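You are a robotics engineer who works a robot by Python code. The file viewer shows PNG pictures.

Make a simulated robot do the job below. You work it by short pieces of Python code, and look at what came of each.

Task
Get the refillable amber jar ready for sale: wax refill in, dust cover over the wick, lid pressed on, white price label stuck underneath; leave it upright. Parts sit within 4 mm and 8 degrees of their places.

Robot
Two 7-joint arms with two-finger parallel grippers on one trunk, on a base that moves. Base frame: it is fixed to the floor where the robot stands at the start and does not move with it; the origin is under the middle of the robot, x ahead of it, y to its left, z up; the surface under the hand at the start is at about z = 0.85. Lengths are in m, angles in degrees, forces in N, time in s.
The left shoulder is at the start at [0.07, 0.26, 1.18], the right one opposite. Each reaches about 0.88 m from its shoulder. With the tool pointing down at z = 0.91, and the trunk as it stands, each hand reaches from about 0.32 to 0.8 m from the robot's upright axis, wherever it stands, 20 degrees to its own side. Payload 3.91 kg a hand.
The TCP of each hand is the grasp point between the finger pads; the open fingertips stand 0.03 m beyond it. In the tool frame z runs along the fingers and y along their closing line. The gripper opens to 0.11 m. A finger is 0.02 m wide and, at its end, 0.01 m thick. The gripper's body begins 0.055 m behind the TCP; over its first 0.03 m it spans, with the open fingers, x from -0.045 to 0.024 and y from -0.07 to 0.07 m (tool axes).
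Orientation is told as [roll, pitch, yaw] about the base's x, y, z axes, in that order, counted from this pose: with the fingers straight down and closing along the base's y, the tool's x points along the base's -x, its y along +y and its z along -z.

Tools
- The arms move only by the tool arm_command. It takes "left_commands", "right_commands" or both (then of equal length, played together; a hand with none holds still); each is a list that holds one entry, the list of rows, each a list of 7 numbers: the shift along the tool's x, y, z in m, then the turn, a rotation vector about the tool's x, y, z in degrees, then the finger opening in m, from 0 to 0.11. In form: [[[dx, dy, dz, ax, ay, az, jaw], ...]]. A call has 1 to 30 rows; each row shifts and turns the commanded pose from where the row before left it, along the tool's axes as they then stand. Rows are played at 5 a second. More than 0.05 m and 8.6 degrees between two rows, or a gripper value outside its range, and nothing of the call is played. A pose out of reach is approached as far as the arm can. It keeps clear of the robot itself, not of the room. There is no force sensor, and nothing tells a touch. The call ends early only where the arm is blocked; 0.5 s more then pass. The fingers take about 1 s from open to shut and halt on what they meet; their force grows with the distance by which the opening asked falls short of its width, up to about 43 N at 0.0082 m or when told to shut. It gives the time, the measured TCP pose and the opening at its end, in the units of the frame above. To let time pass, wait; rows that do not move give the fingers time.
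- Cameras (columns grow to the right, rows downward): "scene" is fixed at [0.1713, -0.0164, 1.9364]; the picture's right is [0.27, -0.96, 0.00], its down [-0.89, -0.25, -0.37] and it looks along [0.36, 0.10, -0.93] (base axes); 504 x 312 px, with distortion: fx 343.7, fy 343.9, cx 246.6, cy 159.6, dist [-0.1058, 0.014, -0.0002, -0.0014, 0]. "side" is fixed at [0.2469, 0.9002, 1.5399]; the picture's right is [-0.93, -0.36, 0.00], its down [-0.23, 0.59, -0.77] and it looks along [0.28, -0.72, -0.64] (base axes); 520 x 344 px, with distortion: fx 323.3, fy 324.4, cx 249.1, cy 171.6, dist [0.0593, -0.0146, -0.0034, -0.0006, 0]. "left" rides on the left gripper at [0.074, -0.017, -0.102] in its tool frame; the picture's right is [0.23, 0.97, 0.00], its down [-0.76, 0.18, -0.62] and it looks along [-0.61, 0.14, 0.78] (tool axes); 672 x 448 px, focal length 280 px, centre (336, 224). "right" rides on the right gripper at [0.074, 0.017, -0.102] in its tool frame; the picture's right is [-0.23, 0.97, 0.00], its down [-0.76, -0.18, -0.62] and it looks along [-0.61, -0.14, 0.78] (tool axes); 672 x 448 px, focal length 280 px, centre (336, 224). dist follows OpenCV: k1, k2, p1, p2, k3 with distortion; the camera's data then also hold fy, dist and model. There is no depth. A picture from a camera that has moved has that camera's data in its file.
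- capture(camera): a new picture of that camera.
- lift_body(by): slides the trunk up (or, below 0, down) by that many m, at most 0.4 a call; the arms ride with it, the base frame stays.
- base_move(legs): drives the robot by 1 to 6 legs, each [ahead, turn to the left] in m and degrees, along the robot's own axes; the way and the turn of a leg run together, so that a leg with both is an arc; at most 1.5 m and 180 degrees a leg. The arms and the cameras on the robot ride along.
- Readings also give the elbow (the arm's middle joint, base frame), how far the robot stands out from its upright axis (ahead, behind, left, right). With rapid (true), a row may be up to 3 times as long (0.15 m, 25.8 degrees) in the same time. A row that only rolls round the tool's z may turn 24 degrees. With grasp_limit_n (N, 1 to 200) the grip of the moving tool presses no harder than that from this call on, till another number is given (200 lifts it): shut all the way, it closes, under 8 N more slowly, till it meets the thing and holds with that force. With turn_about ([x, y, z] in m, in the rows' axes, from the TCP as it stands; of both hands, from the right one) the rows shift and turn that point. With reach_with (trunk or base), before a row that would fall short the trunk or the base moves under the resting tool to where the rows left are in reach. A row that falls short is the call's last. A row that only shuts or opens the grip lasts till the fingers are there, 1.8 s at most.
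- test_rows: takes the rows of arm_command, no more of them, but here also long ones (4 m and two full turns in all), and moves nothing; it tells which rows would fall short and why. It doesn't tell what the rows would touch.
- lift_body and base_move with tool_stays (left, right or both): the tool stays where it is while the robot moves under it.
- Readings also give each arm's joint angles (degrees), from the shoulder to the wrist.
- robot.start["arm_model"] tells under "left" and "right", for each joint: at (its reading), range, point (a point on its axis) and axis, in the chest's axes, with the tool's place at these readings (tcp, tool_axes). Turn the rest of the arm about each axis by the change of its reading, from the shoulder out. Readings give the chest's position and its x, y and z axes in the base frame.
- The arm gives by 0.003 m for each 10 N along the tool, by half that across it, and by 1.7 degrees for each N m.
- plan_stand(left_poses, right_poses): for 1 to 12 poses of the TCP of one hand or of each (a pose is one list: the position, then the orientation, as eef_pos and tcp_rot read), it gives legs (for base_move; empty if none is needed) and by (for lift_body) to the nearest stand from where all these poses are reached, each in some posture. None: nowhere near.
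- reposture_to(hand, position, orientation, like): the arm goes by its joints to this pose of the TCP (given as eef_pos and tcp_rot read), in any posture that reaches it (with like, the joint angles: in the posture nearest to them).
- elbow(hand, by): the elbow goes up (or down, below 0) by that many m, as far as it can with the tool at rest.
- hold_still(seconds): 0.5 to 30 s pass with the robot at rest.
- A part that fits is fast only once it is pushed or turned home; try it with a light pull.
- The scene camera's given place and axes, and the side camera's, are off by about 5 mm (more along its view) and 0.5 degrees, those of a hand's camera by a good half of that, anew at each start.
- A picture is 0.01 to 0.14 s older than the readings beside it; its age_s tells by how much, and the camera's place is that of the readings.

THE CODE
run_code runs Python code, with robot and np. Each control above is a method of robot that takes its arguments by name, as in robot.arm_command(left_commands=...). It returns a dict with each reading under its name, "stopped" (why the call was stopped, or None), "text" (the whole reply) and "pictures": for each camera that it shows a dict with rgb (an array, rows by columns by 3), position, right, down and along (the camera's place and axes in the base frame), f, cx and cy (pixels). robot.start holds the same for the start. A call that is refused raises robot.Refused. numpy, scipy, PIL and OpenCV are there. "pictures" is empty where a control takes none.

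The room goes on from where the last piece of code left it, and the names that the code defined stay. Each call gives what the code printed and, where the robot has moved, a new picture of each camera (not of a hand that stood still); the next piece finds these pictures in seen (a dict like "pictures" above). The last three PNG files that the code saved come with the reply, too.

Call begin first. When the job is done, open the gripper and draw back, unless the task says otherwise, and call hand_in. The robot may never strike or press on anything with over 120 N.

Request:
begin()

```text
The code runs in /workdir/runs/start0.
clock: 0.0
left_eef_pos: [0.5033, 0.3863, 1.1794]
left_tcp_rot: [0.0, 0.0, -0.1]
left_gripper_width: 0.11
left_joint angles: [-30.4, 146.7, 35.5, 94.6, -74.0, 45.0, 134.0]
left_elbow: [0.2571, 0.4521, 1.4487]
right_eef_pos: [0.383, -0.056, 1.2236]
right_tcp_rot: [0.0, -0.1, 0.0]
right_gripper_width: 0.11
right_joint angles: [137.9, 10.7, -89.5, 106.8, -83.6, 47.7, -170.9]
right_elbow: [0.3223, -0.3005, 1.4614]
trunk travel left (down, up): [-0.69, 0.25]
robot x, y, heading: [0.0003, -0.0001, 0.0]
stands out: [0.556, 0.284, 0.536, 0.355]
chest position: [0.0009, -0.0002, 1.1789]
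chest axes: [[1.0, 0.0, -0.0002], [0.0, 1.0, -0.0001], [0.0002, 0.0001, 1.0]]
at 0 s; pictures: scene, right, left, side
```

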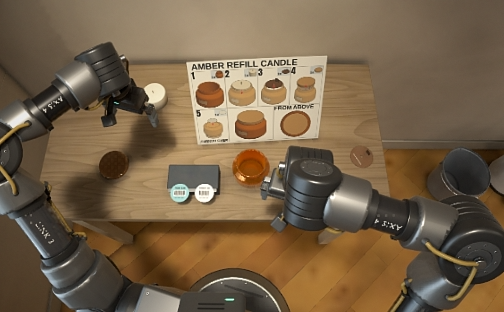

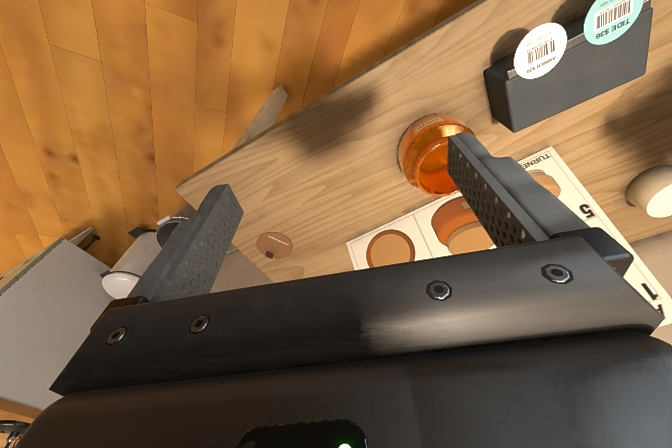

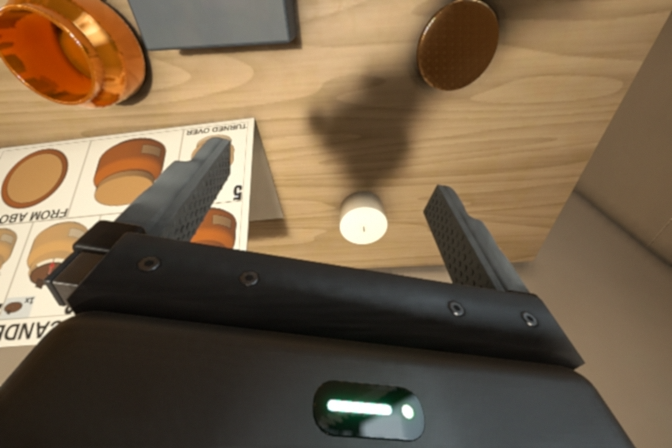

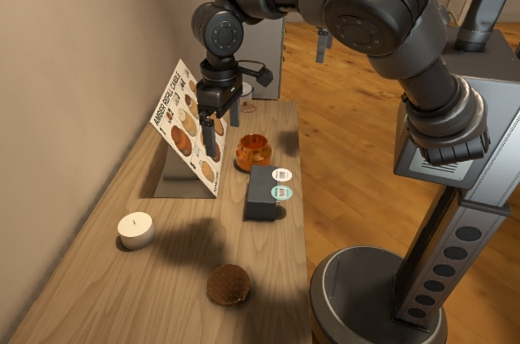

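```python
from PIL import Image
import cv2, json
print(robot.start.keys())
P=robot.start['pictures']
for k,v in P.items():
    print(k,{a:(b if a!='rgb' else b.shape) for a,b in v.items()})
print(robot.start['arm_model'])
def up(img,box,s,name):
    im=Image.fromarray(img).crop(box); im=im.resize((im.width*s,im.height*s),Image.LANCZOS); im.save(name)
up(P['scene']['rgb'],(170,45,340,155),7,'a.png')
up(P['scene']['rgb'],(80,70,400,230),4,'b.png')
up(P['side']['rgb'],(100,50,320,320),4,'c.png')
```

```text
dict_keys(['stopped', 'text', 'clock', 'left_eef_pos', 'left_tcp_rot', 'left_gripper_width', 'left_joint angles', 'left_elbow', 'right_eef_pos', 'right_tcp_rot', 'right_gripper_width', 'right_joint angles', 'right_elbow', 'trunk travel left (down, up)', 'robot x, y, heading', 'stands out', 'chest position', 'chest axes', 'pictures', 'arm_model'])
scene {'position': array([ 0.1713, -0.0164,  1.9364]), 'right': array([ 0.2711, -0.9626,  0.    ]), 'down': array([-0.8927, -0.2514, -0.374 ]), 'along': array([ 0.36  ,  0.1014, -0.9274]), 'f': 343.7, 'cx': 246.6, 'cy': 159.6, 'fy': 343.9, 'dist': array([-0.1058,  0.014 , -0.0002, -0.0014,  0.    ]), 'model': 'radial', 'age_s': 0.119, 'rgb': (312, 504, 3)}
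right {'position': array([ 0.3092, -0.0401,  1.3267]), 'right': array([0.2263, 0.974 , 0.    ]), 'down': array([ 0.7618, -0.1771,  0.6232]), 'along': array([ 0.607 , -0.1411, -0.7821]), 'f': 280.2, 'cx': 336.0, 'cy': 224.0, 'age_s': 0.037, 'rgb': (448, 672, 3)}
left {'position': array([0.4278, 0.3688, 1.2825]), 'right': array([-0.2268,  0.974 ,  0.0012]), 'down': array([0.7619, 0.1766, 0.6231]), 'along': array([ 0.6066,  0.1422, -0.7821]), 'f': 280.2, 'cx': 336.0, 'cy': 224.0, 'age_s': 0.016, 'rgb': (448, 672, 3)}
side {'position': array([0.2469, 0.9002, 1.5399]), 'right': array([-0.9323, -0.3616,  0.    ]), 'down': array([-0.2298,  0.5926, -0.772 ]), 'along': array([ 0.2791, -0.7198, -0.6356]), 'f': 323.3, 'cx': 249.1, 'cy': 171.6, 'fy': 324.4, 'dist': array([ 0.0593, -0.0146, -0.0034, -0.0006,  0.    ]), 'model': 'radial', 'age_s': 0.105, 'rgb': (344, 520, 3)}
{'left': {'at': [-30.39, 146.68, 35.51, 94.63, -74.04, 44.99, 134.03], 'range': [[-66.0, 170.0], [-23.0, 147.0], [-147.0, 147.0], [2.0, 144.0], [-84.0, 84.0], [-115.0, 115.0], [-172.0, 172.0]], 'point': [[0.0698, 0.1876, 0.0001], [0.0698, 0.26, 0.0001], [0.1178, 0.3223, 0.082], [0.2565, 0.4528, 0.2687], [0.4636, 0.346, 0.2455], [0.5017, 0.3854, 0.1907], [0.5017, 0.3855, 0.1357]], 'axis': [[0.0, -1.0, -0.0001], [0.8627, 0.0001, -0.5058], [-0.4226, -0.5493, -0.7209], [0.2749, 0.6802, -0.6795], [-0.491, -0.5083, -0.7075], [-0.7192, 0.6948, -0.0001], [-0.0006, -0.0005, 1.0]], 'slides': [False, False, False, False, False, False, False], 'tcp': [0.5018, 0.3855, 0.0007], 'tool_axes': [[-1.0, -0.0003, -0.0006], [-0.0003, 1.0, 0.0005], [0.0006, 0.0005, -1.0]]}, 'right': {'at': [137.9, 10.69, -89.54, 106.81, -83.65, 47.68, -170.88], 'range': [[-66.0, 170.0], [-23.0, 147.0], [-147.0, 147.0], [2.0, 144.0], [-84.0, 84.0], [-115.0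, 115.0], [-172.0, 172.0]], 'point': [[0.0698, -0.1879, 0.0001], [0.0698, -0.2603, 0.0], [0.1446, -0.2814, 0.0828], [0.3227, -0.3001, 0.2804], [0.3254, -0.066, 0.2862], [0.382, -0.0569, 0.234], [0.382, -0.0568, 0.179]], 'axis': [[0.0, -1.0, -0.0001], [0.7421, 0.0001, -0.6702], [0.6586, -0.1856, 0.7292], [-0.7431, -0.008, 0.6691], [0.6647, 0.1065, 0.7395], [-0.1589, 0.9873, 0.0007], [0.0, 0.0007, -1.0]], 'slides': [False, False, False, False, False, False, False], 'tcp': [0.382, -0.0567, 0.044], 'tool_axes': [[-1.0, -0.0004, 0.0], [-0.0004, 1.0, 0.0007], [0.0, 0.0007, -1.0]]}}
at 0 s; pictures: a.png, b.png, c.png
```

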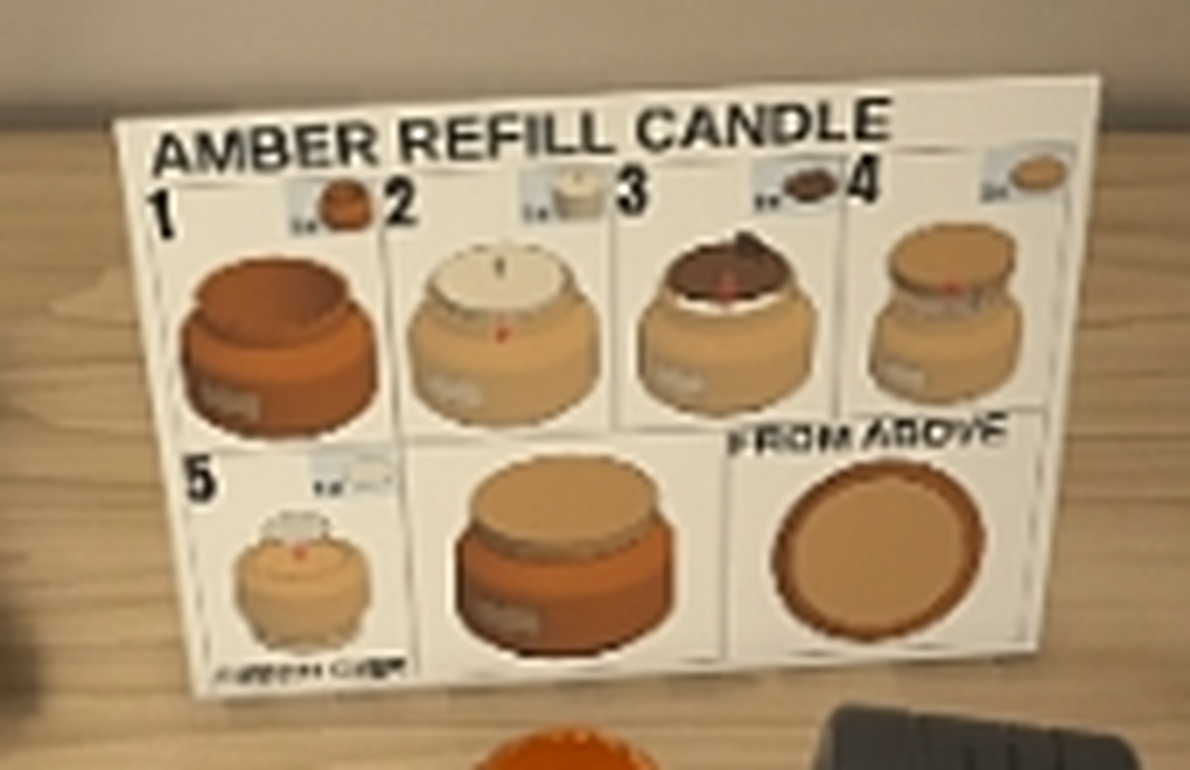

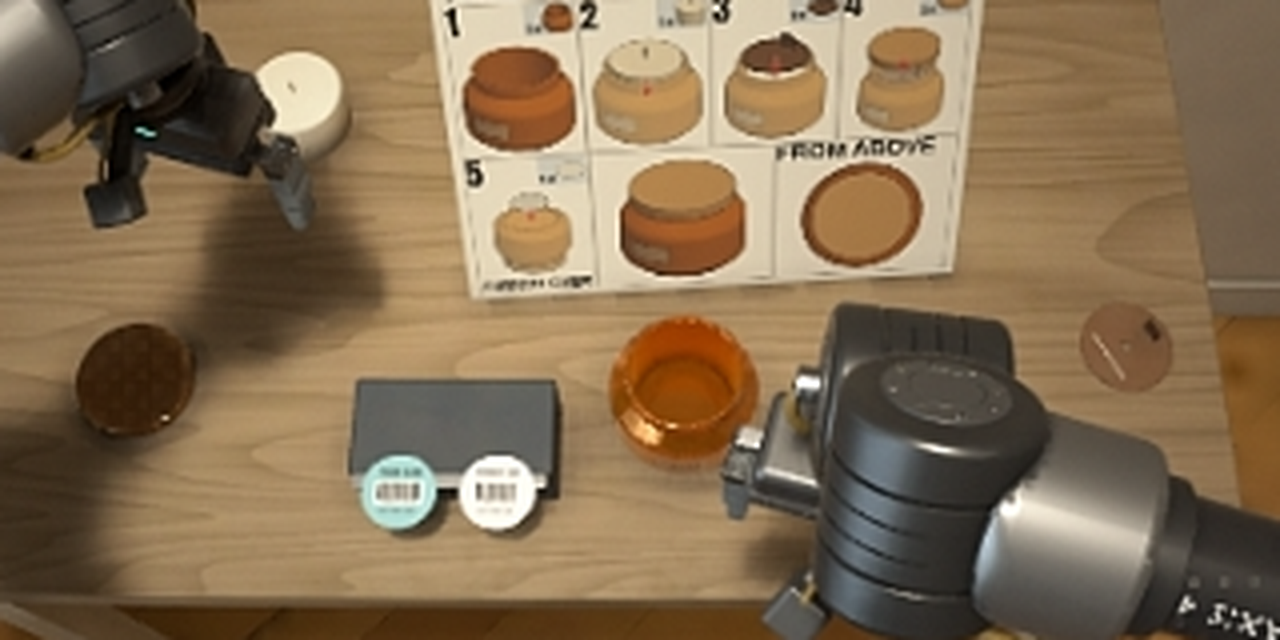

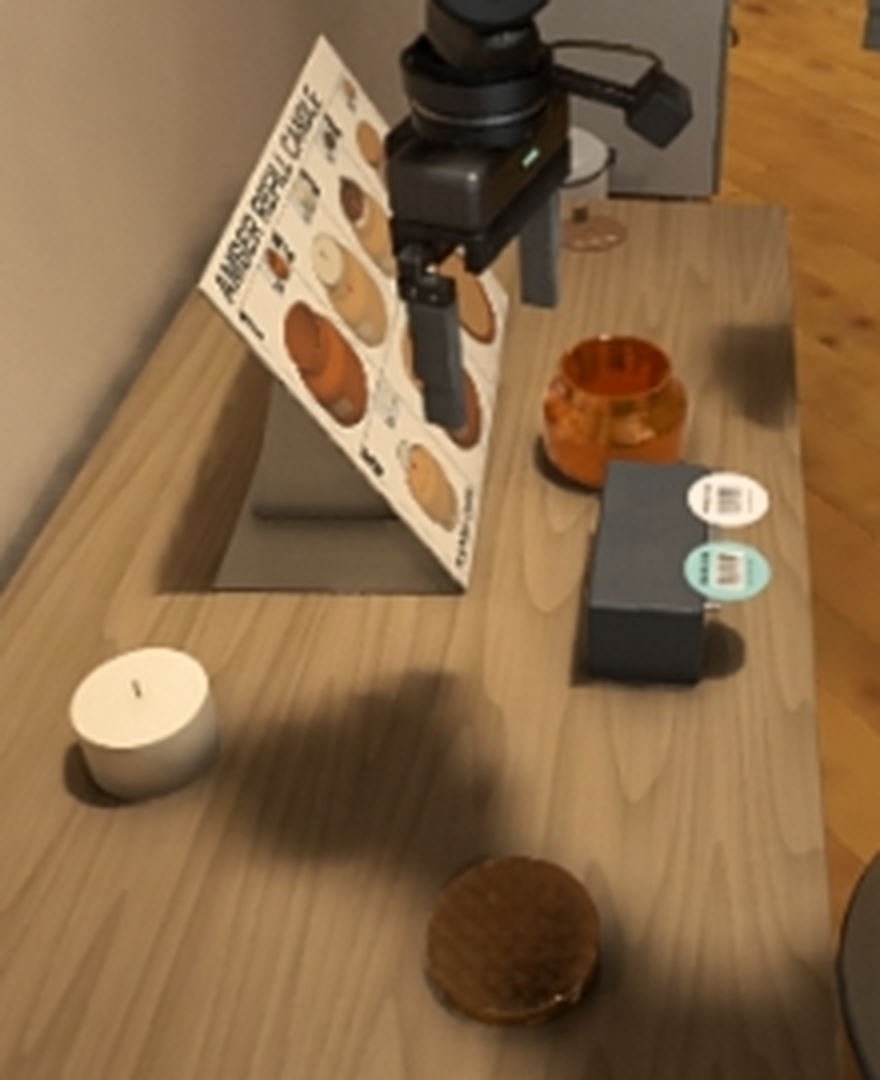

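```python
from scipy.spatial.transform import Rotation as Rot
from scipy.optimize import least_squares
R0=np.diag([-1.,1,-1])
def rpy2R(rpy): return Rot.from_euler('xyz',rpy,degrees=True).as_matrix()@R0
def R2rpy(R): return Rot.from_matrix(R@R0.T).as_euler('xyz',degrees=True)
def camK(c): return np.array([[c['f'],0,c['cx']],[0,c.get('fy',c['f']),c['cy']],[0,0,1.]])
def camR(c): return np.array([c['right'],c['down'],c['along']])
def ray(c,u,v):
    d=c.get('dist',np.zeros(5))
    p=cv2.undistortPoints(np.array([[[u,v]]],float),camK(c),np.array(d,float))[0,0]
    r=camR(c).T@np.array([p[0],p[1],1]); return r/np.linalg.norm(r)
def proj(c,X):
    X=np.atleast_2d(np.array(X,float)); Y=(X-c['position'])@camR(c).T
    d=c.get('dist',np.zeros(5))
    return cv2.projectPoints(Y.reshape(-1,1,3),np.zeros(3),np.zeros(3),camK(c),np.array(d,float))[0][:,0]
def onz(c,u,v,z):
    r=ray(c,u,v); return c['position']+r*(z-c['position'][2])/r[2]
def tri(obs):
    A=np.zeros((3,3));b=np.zeros(3)
    for c,u,v in obs:
        r=ray(c,u,v);M=np.eye(3)-np.outer(r,r);A+=M;b+=M@c['position']
    X=np.linalg.solve(A,b)
    return X,[np.round(proj(c,X)[0]-[u,v],1) for c,u,v in obs]
np.set_printoptions(precision=4,suppress=True,linewidth=160)
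S,D,L,Rr=P['scene'],P['side'],P['left'],P['right']
print('wick',tri([(S,153,92.5),(D,134.2,223.5),(L,364,231)]))
print('lid',tri([(S,113.5,164.5),(D,228.5,284),(L,459,45)]))
print('white',tri([(S,204.5,193),(D,282,174.8),(Rr,540,50)]))
print('teal',tri([(S,179.7,193),(D,281.7,192.7),(Rr,613,14)]))
print('cover',tri([(S,361.5,156.5),(D,248,108),(Rr,275,245)]))
print('jar mouth',tri([(S,251.5,162.5),(D,253.7,141)]))
print('card BL',tri([(S,198,144.5),(D,216.5,197.5),(L,254,118)]))
print('card TL',tri([(S,186.2,62.5),(D,150,121.5)]))
print('card TR',tri([(S,327,55.8),(D,180.5,58.7)]))
for p in [(100,222),(330,219),(385,215),(375,66),(80,66)]: print(p,onz(S,*p,0.85))
```

```text
wick (array([0.7244, 0.4859, 0.9078]), [array([-0.6,  0.6]), array([-0.6,  0. ]), array([-1.5,  0.5])])
lid (array([0.4409, 0.5305, 0.8658]), [array([-1. ,  1.7]), array([ 0.1, -0.8]), array([-2.1,  5.4])])
white (array([0.4171, 0.1888, 0.9305]), [array([-1. ,  1.2]), array([0.8, 0.1]), array([-2. ,  6.4])])
teal (array([0.3968, 0.2617, 0.9305]), [array([-0.9,  1.1]), array([ 0.5, -0.1]), array([-2.7,  5.8])])
cover (array([ 0.708 , -0.2769,  0.8543]), [array([-0.1,  0.5]), array([0.1, 0.3]), array([0. , 1.3])])
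jar mouth (array([0.5509, 0.0748, 0.9448]), [array([-0.,  0.]), array([ 0., -0.])])
card BL (array([0.5936, 0.279 , 0.8576]), [array([-0.7,  1.2]), array([-0. ,  0.3]), array([-1.7,  3.1])])
card TL (array([0.7366, 0.327 , 1.1166]), [array([-0. ,  0.2]), array([-0.2, -0.2])])
card TR (array([ 0.8776, -0.0672,  1.1164]), [array([ 0. , -0.4]), array([0.3, 0.2])])
(100, 222) [0.2544 0.5004 0.85  ]
(330, 219) [ 0.4676 -0.2119  0.85  ]
(385, 215) [ 0.5279 -0.3859  0.85  ]
(375, 66) [ 1.112  -0.2768  0.85  ]
(80, 66) [0.7992 0.847  0.85  ]
at 0 s; pictures: none, as the robot has not moved
```

```python
AM=robot.start['arm_model']
st=dict(robot.start)
def upd(r):
    for k,v in r.items():
        if k!='pictures': st[k]=v
    if r.get('stopped'): print('STOPPED',r['stopped'])
    return r
def pose(h): return np.array(st[h+'_eef_pos'],float), rpy2R(st[h+'_tcp_rot'])
def fk(h,q,full=False):
    m=AM[h]; R=np.eye(3); t=np.zeros(3); pts=[]
    for i in range(7):
        a=np.array(m['axis'][i]);a=a/np.linalg.norm(a);p=np.array(m['point'][i])
        pts.append(R@p+t)
        Ri=Rot.from_rotvec(a*np.radians(q[i]-m['at'][i])).as_matrix()
        t=R@(p-Ri@p)+t; R=R@Ri
    C=np.array(st['chest axes']).T; c=np.array(st['chest position'])
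    P_=C@(R@np.array(m['tcp'])+t)+c; RR=C@R@np.array(m['tool_axes']).T
    if full: return P_,RR,[C@p+c for p in pts]
    return P_,RR
def ik(h,p,R,q0=None,w=0.002,margin=5):
    rg=np.array(AM[h]['range']); mid=rg.mean(1); half=(rg[:,1]-rg[:,0])/2
    if q0 is None: q0=np.array(st[h+'_joint angles'])
    q0=np.clip(q0,rg[:,0]+margin+.01,rg[:,1]-margin-.01)
    def f(q):
        P_,RR=fk(h,q)
        return np.r_[(P_-p)*10,Rot.from_matrix(RR@R.T).as_rotvec()*2,w*((q-mid)/half)**3*5]
    s=least_squares(f,q0,bounds=(rg[:,0]+margin,rg[:,1]-margin),x_scale=50,max_nfev=60)
    return s.x,np.linalg.norm(s.fun[:6])
def iks(h,p,R,n=12,seed=0,show=True):
    rg=np.array(AM[h]['range']); rs=np.random.RandomState(seed); out=[]
    for i in range(n):
        q,e=ik(h,p,R,None if i==0 else rs.uniform(rg[:,0],rg[:,1]))
        if e<0.01 and all(np.abs(q-o).max()>25 for o in out): out.append(q)
    if show:
        for q in out: print(h,np.round(q),'margin',np.round(np.minimum(q-rg[:,0],rg[:,1]-q).min()),'elbow',np.round(fk(h,q,True)[2][3],2))
    return out
def mkrows(p0,R0_,p1,R1,jaw,step=0.03,ang=6,n=None):
    rv=Rot.from_matrix(R0_.T@R1).as_rotvec()
    if n is None: n=int(max(1,np.ceil(np.linalg.norm(p1-p0)/step),np.ceil(np.degrees(np.linalg.norm(rv))/ang)))
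    rows=[];R=R0_.copy();dR=Rot.from_rotvec(rv/n).as_matrix()
    for i in range(n):
        rows.append(list(R.T@((p1-p0)/n))+list(np.degrees(rv/n))+[jaw]); R=R@dR
    return [[float(x) for x in r] for r in rows]
JAW={'left':0.11,'right':0.11}
def play(h,rows,**kw):
    r=None
    for i in range(0,len(rows),30):
        r=upd(robot.arm_command(**{h+'_commands':[rows[i:i+30]]},**kw))
        if r.get('stopped'): print(r['text']); break
    return r
def show(h): print(h,np.array(st[h+'_eef_pos']),st[h+'_tcp_rot'],'w',st[h+'_gripper_width'],'q',st[h+'_joint angles'],'t',st['clock'])
def move(h,p=None,R=None,jaw=None,step=0.03,ang=6,quiet=False,**kw):
    p0,R0_=pose(h)
    p=p0 if p is None else np.array(p,float)
    if R is None: R=R0_
    R=np.array(R,float)
    if R.shape==(3,): R=rpy2R(R)
    if jaw is not None: JAW[h]=jaw
    r=play(h,mkrows(p0,R0_,p,R,JAW[h],step,ang),**kw)
    if not quiet: show(h)
    return r
def rel(h,d,step=0.02,**kw):
    p0,R=pose(h)
    r=play(h,mkrows(p0,R,p0+np.array(d,float),R,JAW[h],step),**kw); show(h); return r
def grip(h,w,**kw):
    JAW[h]=w; r=play(h,[[0,0,0,0,0,0,w]],**kw); show(h); return r
def test(h,p,R):
    p0,R0_=pose(h); R=np.array(R,float)
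    if R.shape==(3,): R=rpy2R(R)
    r=robot.test_rows(**{h+'_commands':[mkrows(p0,R0_,np.array(p,float),R,JAW[h],0.05,8)[:30]]}); print(r['text'])
def cap(c):
    r=robot.capture(camera=c); return r['pictures'][c]
for h in ['left','right']:
    print(fk(h,st[h+'_joint angles'])[0],st[h+'_eef_pos'])
import time; t=time.time()
iks('right',np.array([0.55,0.07,1.05]),rpy2R([0,0,16]))
iks('right',np.array([0.708,-0.277,0.95]),rpy2R([0,0,0]))
iks('left',np.array([0.55,0.07,1.05]),rpy2R([0,0,0]))
iks('left',np.array([0.724,0.486,0.95]),rpy2R([0,0,16]))
print(time.time()-t)
```

```text
[0.5029 0.3852 1.1795] [0.5033, 0.3863, 1.1794]
[ 0.3828 -0.0566  1.223 ] [0.383, -0.056, 1.2236]
right [  99.    3. -142.   28.  -70.   49.  119.] margin 5.0 elbow [ 0.45 -0.26  1.22]
right [  79.   -4.  -13.   14.   74. -103.  -68.] margin 10.0 elbow [ 0.45 -0.23  1.14]
right [  80.    7.   11.   12.  -75. -100.   65.] margin 9.0 elbow [ 0.45 -0.31  1.15]
10.152332067489624
at 0 s; pictures: none, as the robot has not moved
```

```python
def rod(a,t):
    K=np.array([[0,-a[2],a[1]],[a[2],0,-a[0]],[-a[1],a[0],0]]); return np.eye(3)+np.sin(t)*K+(1-np.cos(t))*K@K
MD={h:dict(a=np.array([np.array(x)/np.linalg.norm(x) for x in AM[h]['axis']]),p=np.array(AM[h]['point']),at=np.array(AM[h]['at']),rg=np.array(AM[h]['range']),tcp=np.array(AM[h]['tcp']),T=np.array(AM[h]['tool_axes']).T) for h in AM}
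def fkj(h,q,chest=None):
    m=MD[h];R=np.eye(3);t=np.zeros(3);pts=[];axs=[]
    for i in range(7):
        pts.append(R@m['p'][i]+t);axs.append(R@m['a'][i])
        Ri=rod(m['a'][i],np.radians(q[i]-m['at'][i]));t=R@(m['p'][i]-Ri@m['p'][i])+t;R=R@Ri
    C=np.array(st['chest axes']).T; c=np.array(st['chest position']) if chest is None else np.array(chest)
    P_=C@(R@m['tcp']+t)+c; pts=np.array(pts)@C.T+c; axs=np.array(axs)@C.T
    J=np.vstack([np.cross(axs,P_-pts).T,axs.T*0.3])
    return P_,C@R@m['T'],J,pts
def ik(h,p,R,q0=None,margin=2,chest=None,it=80):
    rg=MD[h]['rg'];lo=rg[:,0]+margin;hi=rg[:,1]-margin;mid=rg.mean(1);half=(rg[:,1]-rg[:,0])/2
    q=np.clip(np.array(st[h+'_joint angles'] if q0 is None else q0,float),lo,hi)
    for k in range(it):
        P_,RR,J,_=fkj(h,q,chest)
        e=np.r_[p-P_,0.3*Rot.from_matrix(R@RR.T).as_rotvec()]
        n=np.linalg.norm(e)
        if n>0.1: e=e*0.1/n
        act=np.ones(7)
        for _ in range(3):
            Ja=J*act; Jp=Ja.T@np.linalg.inv(Ja@Ja.T+1e-4*np.eye(6))
            g=-0.15*((q-mid)/half)**5*act*(k<it-12)
            dq=np.degrees(Jp@e+(np.eye(7)-Jp@Ja)@g)
            bad=((q<=lo+1e-6)&(dq<0))|((q>=hi-1e-6)&(dq>0))
            if not (bad&(act>0)).any(): break
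            act[bad]=0
        q=np.clip(q+np.clip(dq*act,-20,20),lo,hi)
    return q,n
def iks(h,p,R,n=14,seed=0,show=True,chest=None):
    R=np.array(R,float); R=rpy2R(R) if R.shape==(3,) else R
    rg=MD[h]['rg']; rs=np.random.RandomState(seed); out=[]; p=np.array(p,float)
    for i in range(n):
        q,e=ik(h,p,R,None if i==0 else rs.uniform(rg[:,0],rg[:,1]),chest=chest)
        if e<0.003 and all(np.abs(q-o).max()>25 for o in out): out.append(q)
    if show:
        print(h,p,np.round(R2rpy(R)))
        for q in out: print('   ',np.round(q),'margin',np.round(np.minimum(q-rg[:,0],rg[:,1]-q).min()),'elbow',np.round(fkj(h,q,chest)[3][3],2))
    return out
t=time.time()
for ch in [None,[0,0,1.35]]:
  print('chest',ch)
  iks('right',[0.55,0.07,0.95],[0,0,16],chest=ch)
  iks('right',[0.708,-0.277,0.88],[0,0,0],chest=ch)
  iks('left',[0.55,0.07,0.95],[0,0,0],chest=ch)
  iks('left',[0.724,0.486,0.92],[0,0,16],chest=ch)
  iks('left',[0.44,0.53,0.89],[0,0,16],chest=ch)
print(time.time()-t)
```

```text
chest None
right [0.55 0.07 0.95] [ 0.  0. 16.]
right [ 0.708 -0.277  0.88 ] [0. 0. 0.]
    [  58.    2.   -5.   51.   16. -109.  -14.] margin 6.0 elbow [ 0.41 -0.27  1.  ]
    [ 73.   7.   3.  17. -67. -91.  59.] margin 15.0 elbow [ 0.44 -0.31  1.1 ]
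    [  92.   -0.  142.   26.   64.   47. -126.] margin 5.0 elbow [ 0.45 -0.28  1.17]
left [0.55 0.07 0.95] [0. 0. 0.]
left [0.724 0.486 0.92 ] [ 0.  0. 16.]
left [0.44 0.53 0.89] [ 0.  0. 16.]
    [-49. 123.  17. 103. -50.  12. 143.] margin 17.0 elbow [0.25 0.57 1.3 ]
    [120.  15. 139. 105.  29.  16. 170.] margin 2.0 elbow [0.39 0.38 1.34]
chest [0, 0, 1.35]
right [0.55 0.07 0.95] [ 0.  0. 16.]
right [ 0.708 -0.277  0.88 ] [0. 0. 0.]
left [0.55 0.07 0.95] [0. 0. 0.]
left [0.724 0.486 0.92 ] [ 0.  0. 16.]
left [0.44 0.53 0.89] [ 0.  0. 16.]
    [  19.    9.   42.   90.  -18. -110.  -10.] margin 5.0 elbow [0.21 0.34 1.01]
    [  15.   13.   31.   90.    8. -110.  -25.] margin 5.0 elbow [0.19 0.36 1.  ]
15.753789901733398
at 0 s; pictures: none, as the robot has not moved
```

```python
test('left',[0.55,0.07,1.0],[0,0,0])
test('right',[0.55,0.07,1.0],[0,0,0])
test('left',[0.724,0.486,0.92],[0,0,16])
test('right',[0.708,-0.277,0.88],[0,0,0])
print(robot.plan_stand(left_poses=[[0.724,0.486,0.92,0,0,16],[0.55,0.07,0.96,0,0,0],[0.44,0.53,0.89,0,0,0]],right_poses=[[0.708,-0.277,0.88,0,0,0],[0.55,0.07,0.96,0,0,0]]))
```

```text
left hand would fall short: row 3, 4, 5, 6, 7, 8 (row 3: joint 2, 5 at its end (1 is at the shoulder); short by 0.012 m and 0.0 degrees; another posture of the arm reaches the last pose; with reach_with the robot looks for a place from which the rows are in reach)
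every row is in reach
left hand would fall short: row 5, 6, 7, 8 (row 5: joint 1, 2, 5 at its end (1 is at the shoulder); short by 0.03 m and 1.0 degrees; the last pose is in reach with the trunk moved by -0.05 m; with reach_with the robot looks for a place from which the rows are in reach)
right hand would fall short: row 4, 5, 6, 7, 8, 9, 10, 11 (row 4: joint 3, 7 at its end (1 is at the shoulder); short by 0.006 m and 0.0 degrees; another posture of the arm reaches the last pose; with reach_with the robot looks for a place from which the rows are in reach)
{'stopped': None, 'text': 'legs: [[0.15, 0.0]]\nby: -0.1', 'legs': [[0.15, 0.0]], 'by': -0.1, 'pictures': {}}
at 0 s; pictures: scene, side
```

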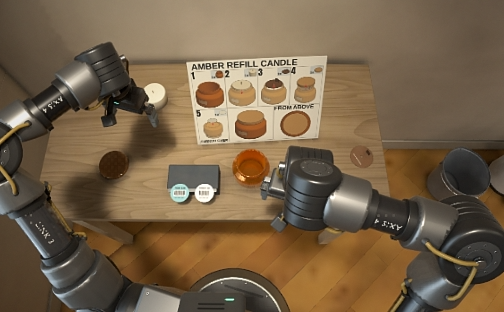

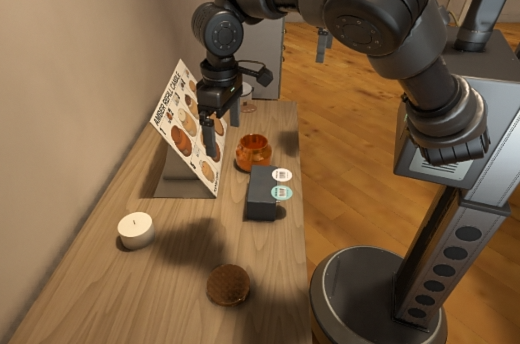

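```python
def rodv(a,t):
    K=np.array([[0,-a[2],a[1]],[a[2],0,-a[0]],[-a[1],a[0],0]]); return np.eye(3)+np.sin(t)[:,None,None]*K+(1-np.cos(t))[:,None,None]*(K@K)
def fkv(h,Q):
    m=MD[h];N=len(Q);R=np.tile(np.eye(3),(N,1,1));t=np.zeros((N,3));pts=[];axs=[]
    for i in range(7):
        pts.append(R@m['p'][i]+t);axs.append(R@m['a'][i])
        Ri=rodv(m['a'][i],np.radians(Q[:,i]-m['at'][i]));t=np.einsum('nij,nj->ni',R,m['p'][i]-Ri@m['p'][i])+t;R=R@Ri
    P_=R@m['tcp']+t;pts=np.stack(pts,1);axs=np.stack(axs,1)
    J=np.concatenate([np.cross(axs,P_[:,None]-pts),axs*0.3],2).transpose(0,2,1)
    return P_,R@m['T'],J,pts
def ikv(h,Pt,Rt,Q,it=70,margin=1,null=0.2):
    rg=MD[h]['rg'];lo=rg[:,0]+margin;hi=rg[:,1]-margin;Q=np.clip(Q,lo,hi)
    for k in range(it):
        P_,RR,J,pts=fkv(h,Q)
        e=np.c_[Pt-P_,0.3*Rot.from_matrix(Rt@RR.transpose(0,2,1)).as_rotvec()]
        n=np.linalg.norm(e,axis=1); e=e*np.minimum(1,0.1/(n+1e-9))[:,None]
        act=np.ones(Q.shape)
        g0=null*(np.exp(-(Q-lo)/12)-np.exp(-(hi-Q)/12))*(k<it-12)
        for _ in range(2):
            Ja=J*act[:,None,:];Jp=Ja.transpose(0,2,1)@np.linalg.inv(Ja@Ja.transpose(0,2,1)+1e-4*np.eye(6))
            g=g0*act
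            dq=np.degrees(np.einsum('nij,nj->ni',Jp,e-np.einsum('nij,nj->ni',Ja,g))+g)
            act=act*~(((Q<=lo+1e-6)&(dq<0))|((Q>=hi-1e-6)&(dq>0)))
        Q=np.clip(Q+np.clip(dq*act,-20,20),lo,hi)
    return Q,n,pts
def iks(h,p,R,n=150,show=True,chest=None,head=None,top=6):
    R=np.array(R,float); R=rpy2R(R) if R.shape==(3,) else R
    C=np.array(st['chest axes']).T if head is None else Rot.from_euler('z',head,degrees=True).as_matrix()
    c=np.array(st['chest position'] if chest is None else chest,float)
    rg=MD[h]['rg']; rs=np.random.RandomState(0); Q=rs.uniform(rg[:,0],rg[:,1],(n,7)); Q[0]=st[h+'_joint angles']
    Q,e,pts=ikv(h,np.tile(C.T@(np.array(p)-c),(n,1)),np.tile(C.T@R,(n,1,1)),Q)
    mg=np.minimum(Q-rg[:,0],rg[:,1]-Q).min(1); out=[];txt=[]
    for i in np.argsort(-mg):
        if e[i]<0.002 and all(np.abs(Q[i]-o).max()>30 for o in out):
            out.append(Q[i]); txt.append('    %s m %.0f elbow %s'%(np.round(Q[i]).astype(int).tolist(),mg[i],np.round(C@pts[i,3]+c,2)))
    if show: print(h,np.round(p,3),np.round(R2rpy(R))); print('\n'.join(txt[:top]))
    return out
t=time.time()
rg=MD['left']['rg']
xs=np.arange(0.3,0.81,0.1); ys=np.arange(-0.2,0.61,0.1); n=30
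for dz in [-0.3,-0.2,-0.1,0.0]:
    G=np.array([[x,y,dz] for x in xs for y in ys]); Pt=np.repeat(G,n,0)
    Q=np.random.uniform(rg[:,0],rg[:,1],(len(Pt),7)); 
    Rt=np.array([rpy2R([0,0,a]) for a in np.random.choice([0,90,-90,180],len(Pt))])
    Q,e,_=ikv('left',Pt,Rt,Q,it=60)
    mg=np.minimum(Q-rg[:,0],rg[:,1]-Q)[:,:6].min(1); mg[e>0.002]=-1
    print('dz',dz,'ys',ys); print(np.c_[xs*100,np.round(mg.reshape(len(xs),len(ys),n).max(2))].astype(int))
print(time.time()-t)
```

```text
dz -0.3 ys [-0.2 -0.1  0.   0.1  0.2  0.3  0.4  0.5  0.6]
[[30 -1  1 12  3 -1 -1  2 14 31]
 [40 -1  5 18 -1 14 14 15 26 27]
 [50 -1  4 19 25 23 20 18 24 25]
 [60 -1 -1 13 23 22 21 18 22 13]
 [70 -1 -1  2 11  8 14 15 21 -1]
 [80 -1 -1 -1 -1 -1 -1 -1 -1 -1]]
dz -0.2 ys [-0.2 -0.1  0.   0.1  0.2  0.3  0.4  0.5  0.6]
[[30 -1  4 13 -1 -1 -1 -1 10 27]
 [40 -1  7 20 18 11 10 16 26 32]
 [50 -1 -1 20 25 22 18 13 25 26]
 [60 -1 -1 13 22 20 17 17 20 14]
 [70 -1 -1  3  6  5  6 10 13 -1]
 [80 -1 -1 -1 -1 -1 -1 -1 -1 -1]]
dz -0.1 ys [-0.2 -0.1  0.   0.1  0.2  0.3  0.4  0.5  0.6]
[[30 -1  8 16  2 -1 -1  1 13 29]
 [40 -1  9 23 20 13 13 14 24 32]
 [50 -1  4 20 25 21 15 12 24 27]
 [60 -1 -1 10 18 17 14 17 17  4]
 [70 -1 -1  2  4  1 -1  3  4 -1]
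 [80 -1 -1 -1 -1 -1 -1 -1 -1 -1]]
dz 0.0 ys [-0.2 -0.1  0.   0.1  0.2  0.3  0.4  0.5  0.6]
[[30 -1 12 24 11  4  3  9 16 24]
 [40 -1  9 24 24 19 10  7 20 25]
 [50 -1  1 17 22 18 12 14 24 19]
 [60 -1 -1  3 11 10  8 10  6  1]
 [70 -1 -1 -1  1 -1 -1  1 -1 -1]
 [80 -1 -1 -1 -1 -1 -1 -1 -1 -1]]
7.639997482299805
at 0 s; pictures: none, as the robot has not moved
```

```python
test('right',[0.56,0.03,1.15],[0,-35,0])
test('right',[0.56,0.03,1.15],[0,-35,15])
iks('right',[0.56,0.03,1.15],[0,-35,10])
iks('left',[0.56,0.13,1.15],[0,-35,10])
test('left',[0.56,0.2,1.15],[0,-35,0])
```

```text
every row is in reach
every row is in reach
right [0.56 0.03 1.15] [ -0. -35.  10.]
    [146, -9, -129, 100, -39, 12, -170] m 2 elbow [ 0.3  -0.18  1.47]
left [0.56 0.13 1.15] [ -0. -35.  10.]
    [142, 9, -126, 112, -59, 6, -163] m 9 elbow [0.32 0.3  1.47]
left hand would fall short: row 5 (row 5: joint 2, 5, 7 at its end (1 is at the shoulder); short by 0.02 m and 3.0 degrees; the last pose is in reach with the trunk moved by -0.05 m; with reach_with the robot looks for a place from which the rows are in reach)
at 0 s; pictures: scene, side
```

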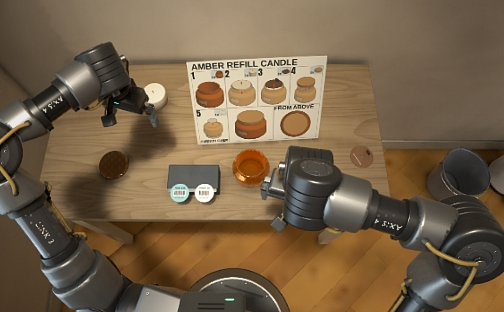

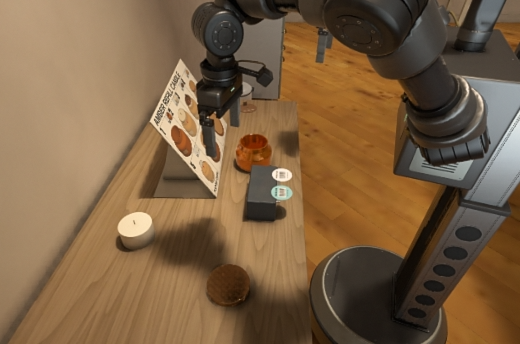

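```python
r=move('right',[0.60,0.05,1.11],[0,-38,15])
V={}
V['r1']=cap('right')
im=Image.fromarray(V['r1']['rgb'][:300]).rotate(180); im.resize((im.width*2,im.height*2),Image.LANCZOS).save('a.png')
```

```text
right [0.5994 0.0492 1.1095] [-0.2, -37.9, 14.8] w 0.11 q [141.2, -14.2, -138.6, 95.2, -28.6, 6.8, -172.7] t 2.5
at 2 s; pictures: scene, right, side, a.png
```

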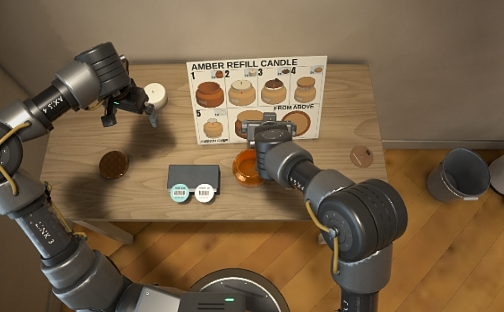

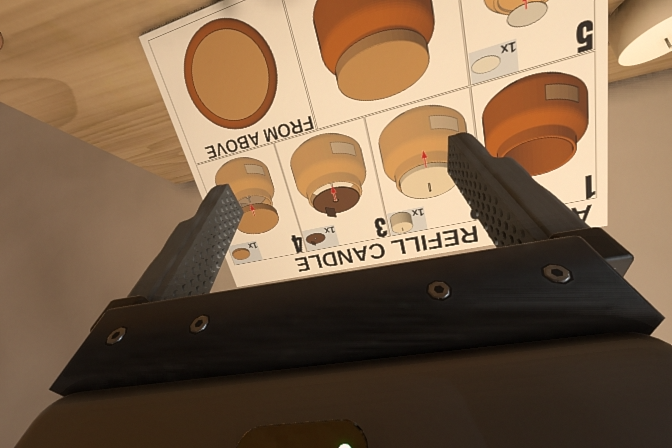

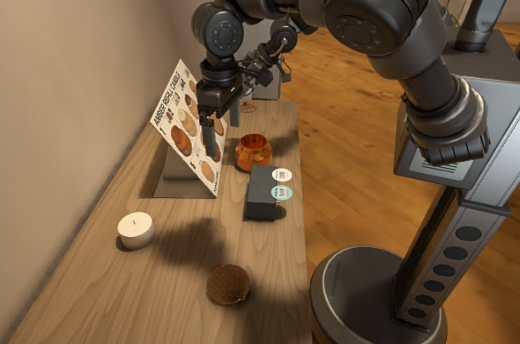

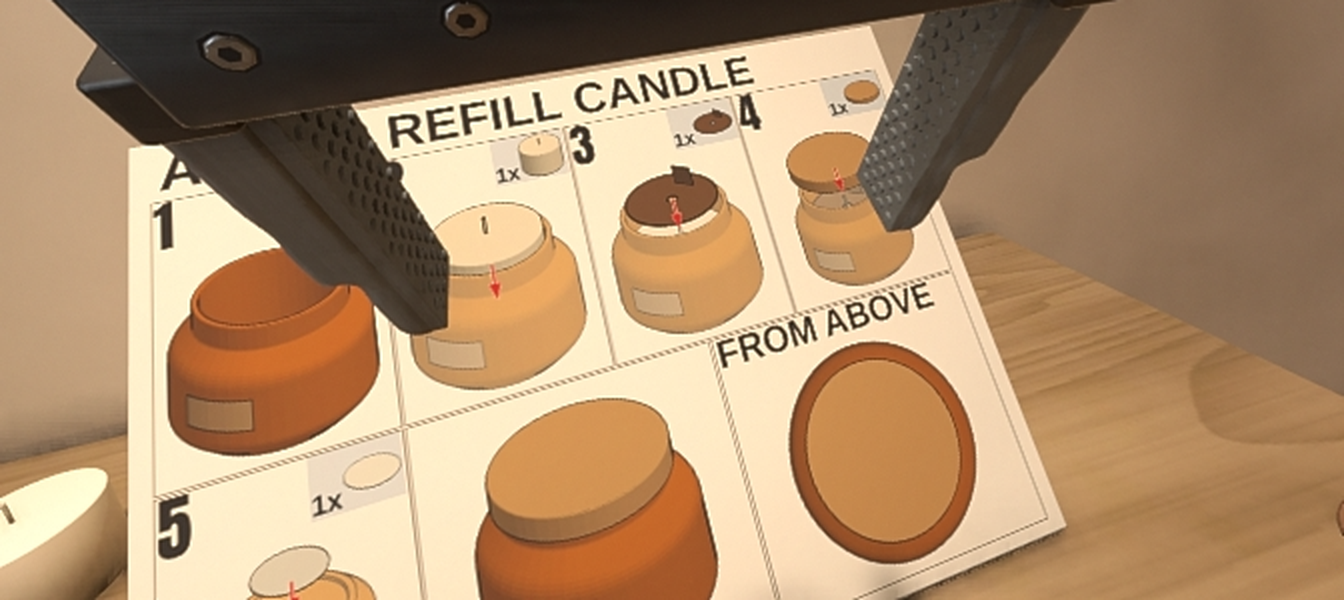

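```python
r=move('right',[0.56,0.10,1.04],[0,-25,10])
V['r2']=cap('right')
def big(c,name,box=None,s=2,rot=True):
    im=Image.fromarray(c['rgb'] if isinstance(c,dict) else c)
    if box is not None: im=im.crop(box)
    if rot: im=im.rotate(180)
    im.resize((int(im.width*s),int(im.height*s)),Image.BICUBIC).save(name)
big(V['r2'],'a.png',(0,0,672,300))
r=move('right',[0.47,0.05,1.04],[0,0,0])
V['r3']=cap('right')
big(V['r3'],'b.png',(0,0,672,300),rot=False)
```

```text
right [0.5592 0.1016 1.0392] [0.1, -25.1, 10.1] w 0.11 q [129.2, -19.0, -127.4, 85.5, -44.3, 15.4, -171.7] t 4.0
right [0.4701 0.0481 1.0402] [0.0, -0.2, 0.0] w 0.11 q [128.9, -10.5, -121.0, 93.2, -48.8, 36.0, -163.6] t 5.4
at 5 s; pictures: scene, right, side, a.png, b.png
```

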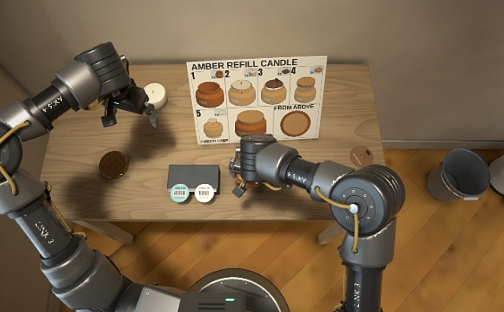

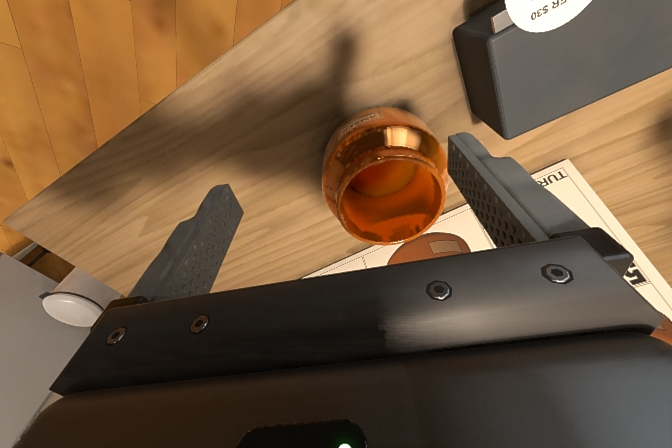

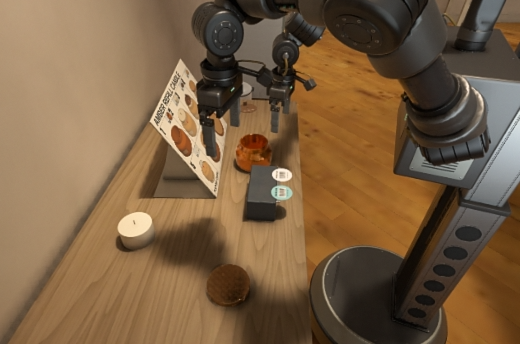

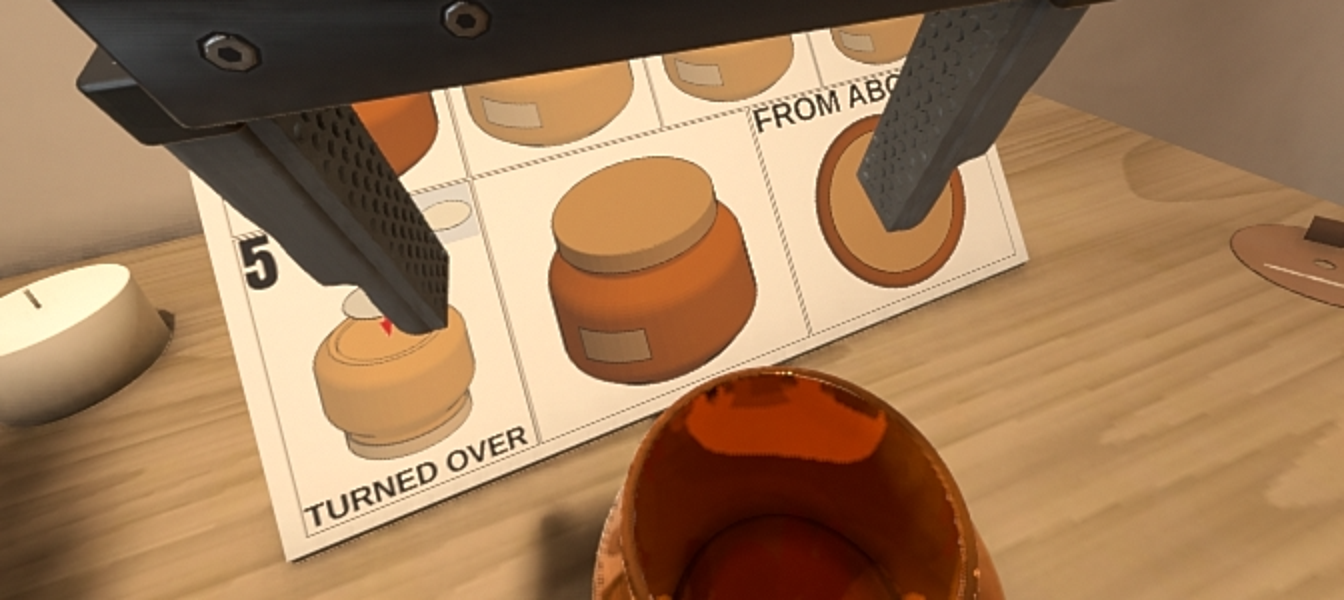

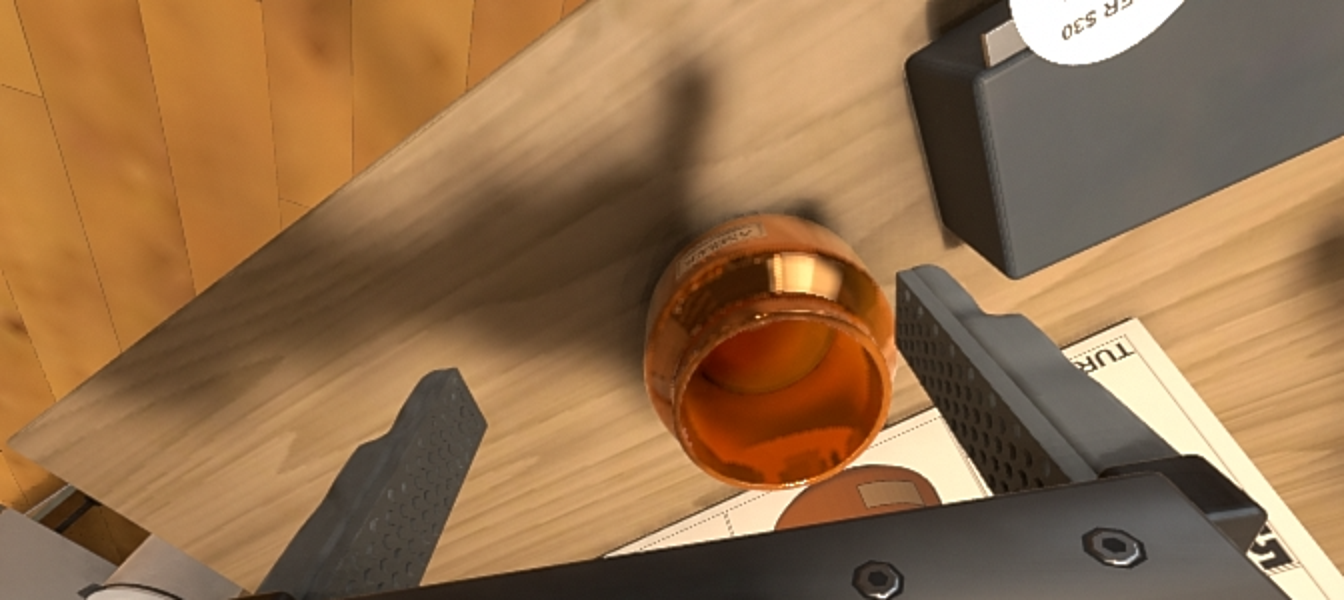

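```python
def snap(name,h):
    c=cap(h); c=dict(c); c['hand']=h; c['tp'],c['tR']=pose(h); c['w']=st[h+'_gripper_width']; V[name]=c; return c
def sheet(names,fn='a.png',cols=2,h=300,s=1):
    ims=[V[n]['rgb'][:h] for n in names]
    while len(ims)%cols: ims.append(ims[0]*0)
    im=Image.fromarray(np.vstack([np.hstack(ims[i:i+cols]) for i in range(0,len(ims),cols)]))
    im.resize((int(im.width*s),int(im.height*s)),Image.BICUBIC).save(fn)
snap('r3','right')
for n,p,o in [('r4',[0.42,0.13,1.04],[0,0,0]),('r5',[0.53,0.09,1.04],[0,0,-5]),('r6',[0.52,0.11,1.06],[0,0,-60]),('r7',[0.52,0.08,1.08],[0,0,-120]),('r8',[0.50,0.08,1.08],[0,0,-180]),('r9',[0.50,0.0,1.08],[0,0,-250])]:
    r=move('right',p,o,ang=8); snap(n,'right')
    if r['stopped']: break
sheet(['r4','r5','r6','r7','r8','r9'])
```

```text
right [0.4214 0.1297 1.0414] [-0.1, 0.3, 0.1] w 0.11 q [125.5, -19.7, -109.4, 86.0, -59.4, 35.5, -160.4] t 7.1
right [0.5295 0.0901 1.0402] [0.2, 0.1, -5.0] w 0.11 q [122.6, -18.9, -122.8, 69.3, -57.8, 43.6, -173.2] t 8.3
right [0.5196 0.1114 1.0605] [0.3, 0.0, -60.0] w 0.11 q [118.6, -21.5, -110.9, 59.1, -76.3, 38.7, -129.5] t 10.1
right [0.5193 0.0787 1.08  ] [0.0, -0.3, -120.0] w 0.11 q [123.7, -16.5, -114.6, 68.3, -69.9, 42.6, -64.7] t 12.2
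right [0.5002 0.0807 1.0783] [0.0, -0.1, 179.7] w 0.11 q [123.5, -14.5, -110.4, 73.8, -70.8, 39.2, -0.6] t 14.4
right [0.4996 0.001  1.0799] [-0.4, 0.0, 110.2] w 0.11 q [124.4, -1.7, -109.9, 89.4, -69.2, 34.2, 71.3] t 16.7
at 17 s; pictures: scene, right, side, a.png
```

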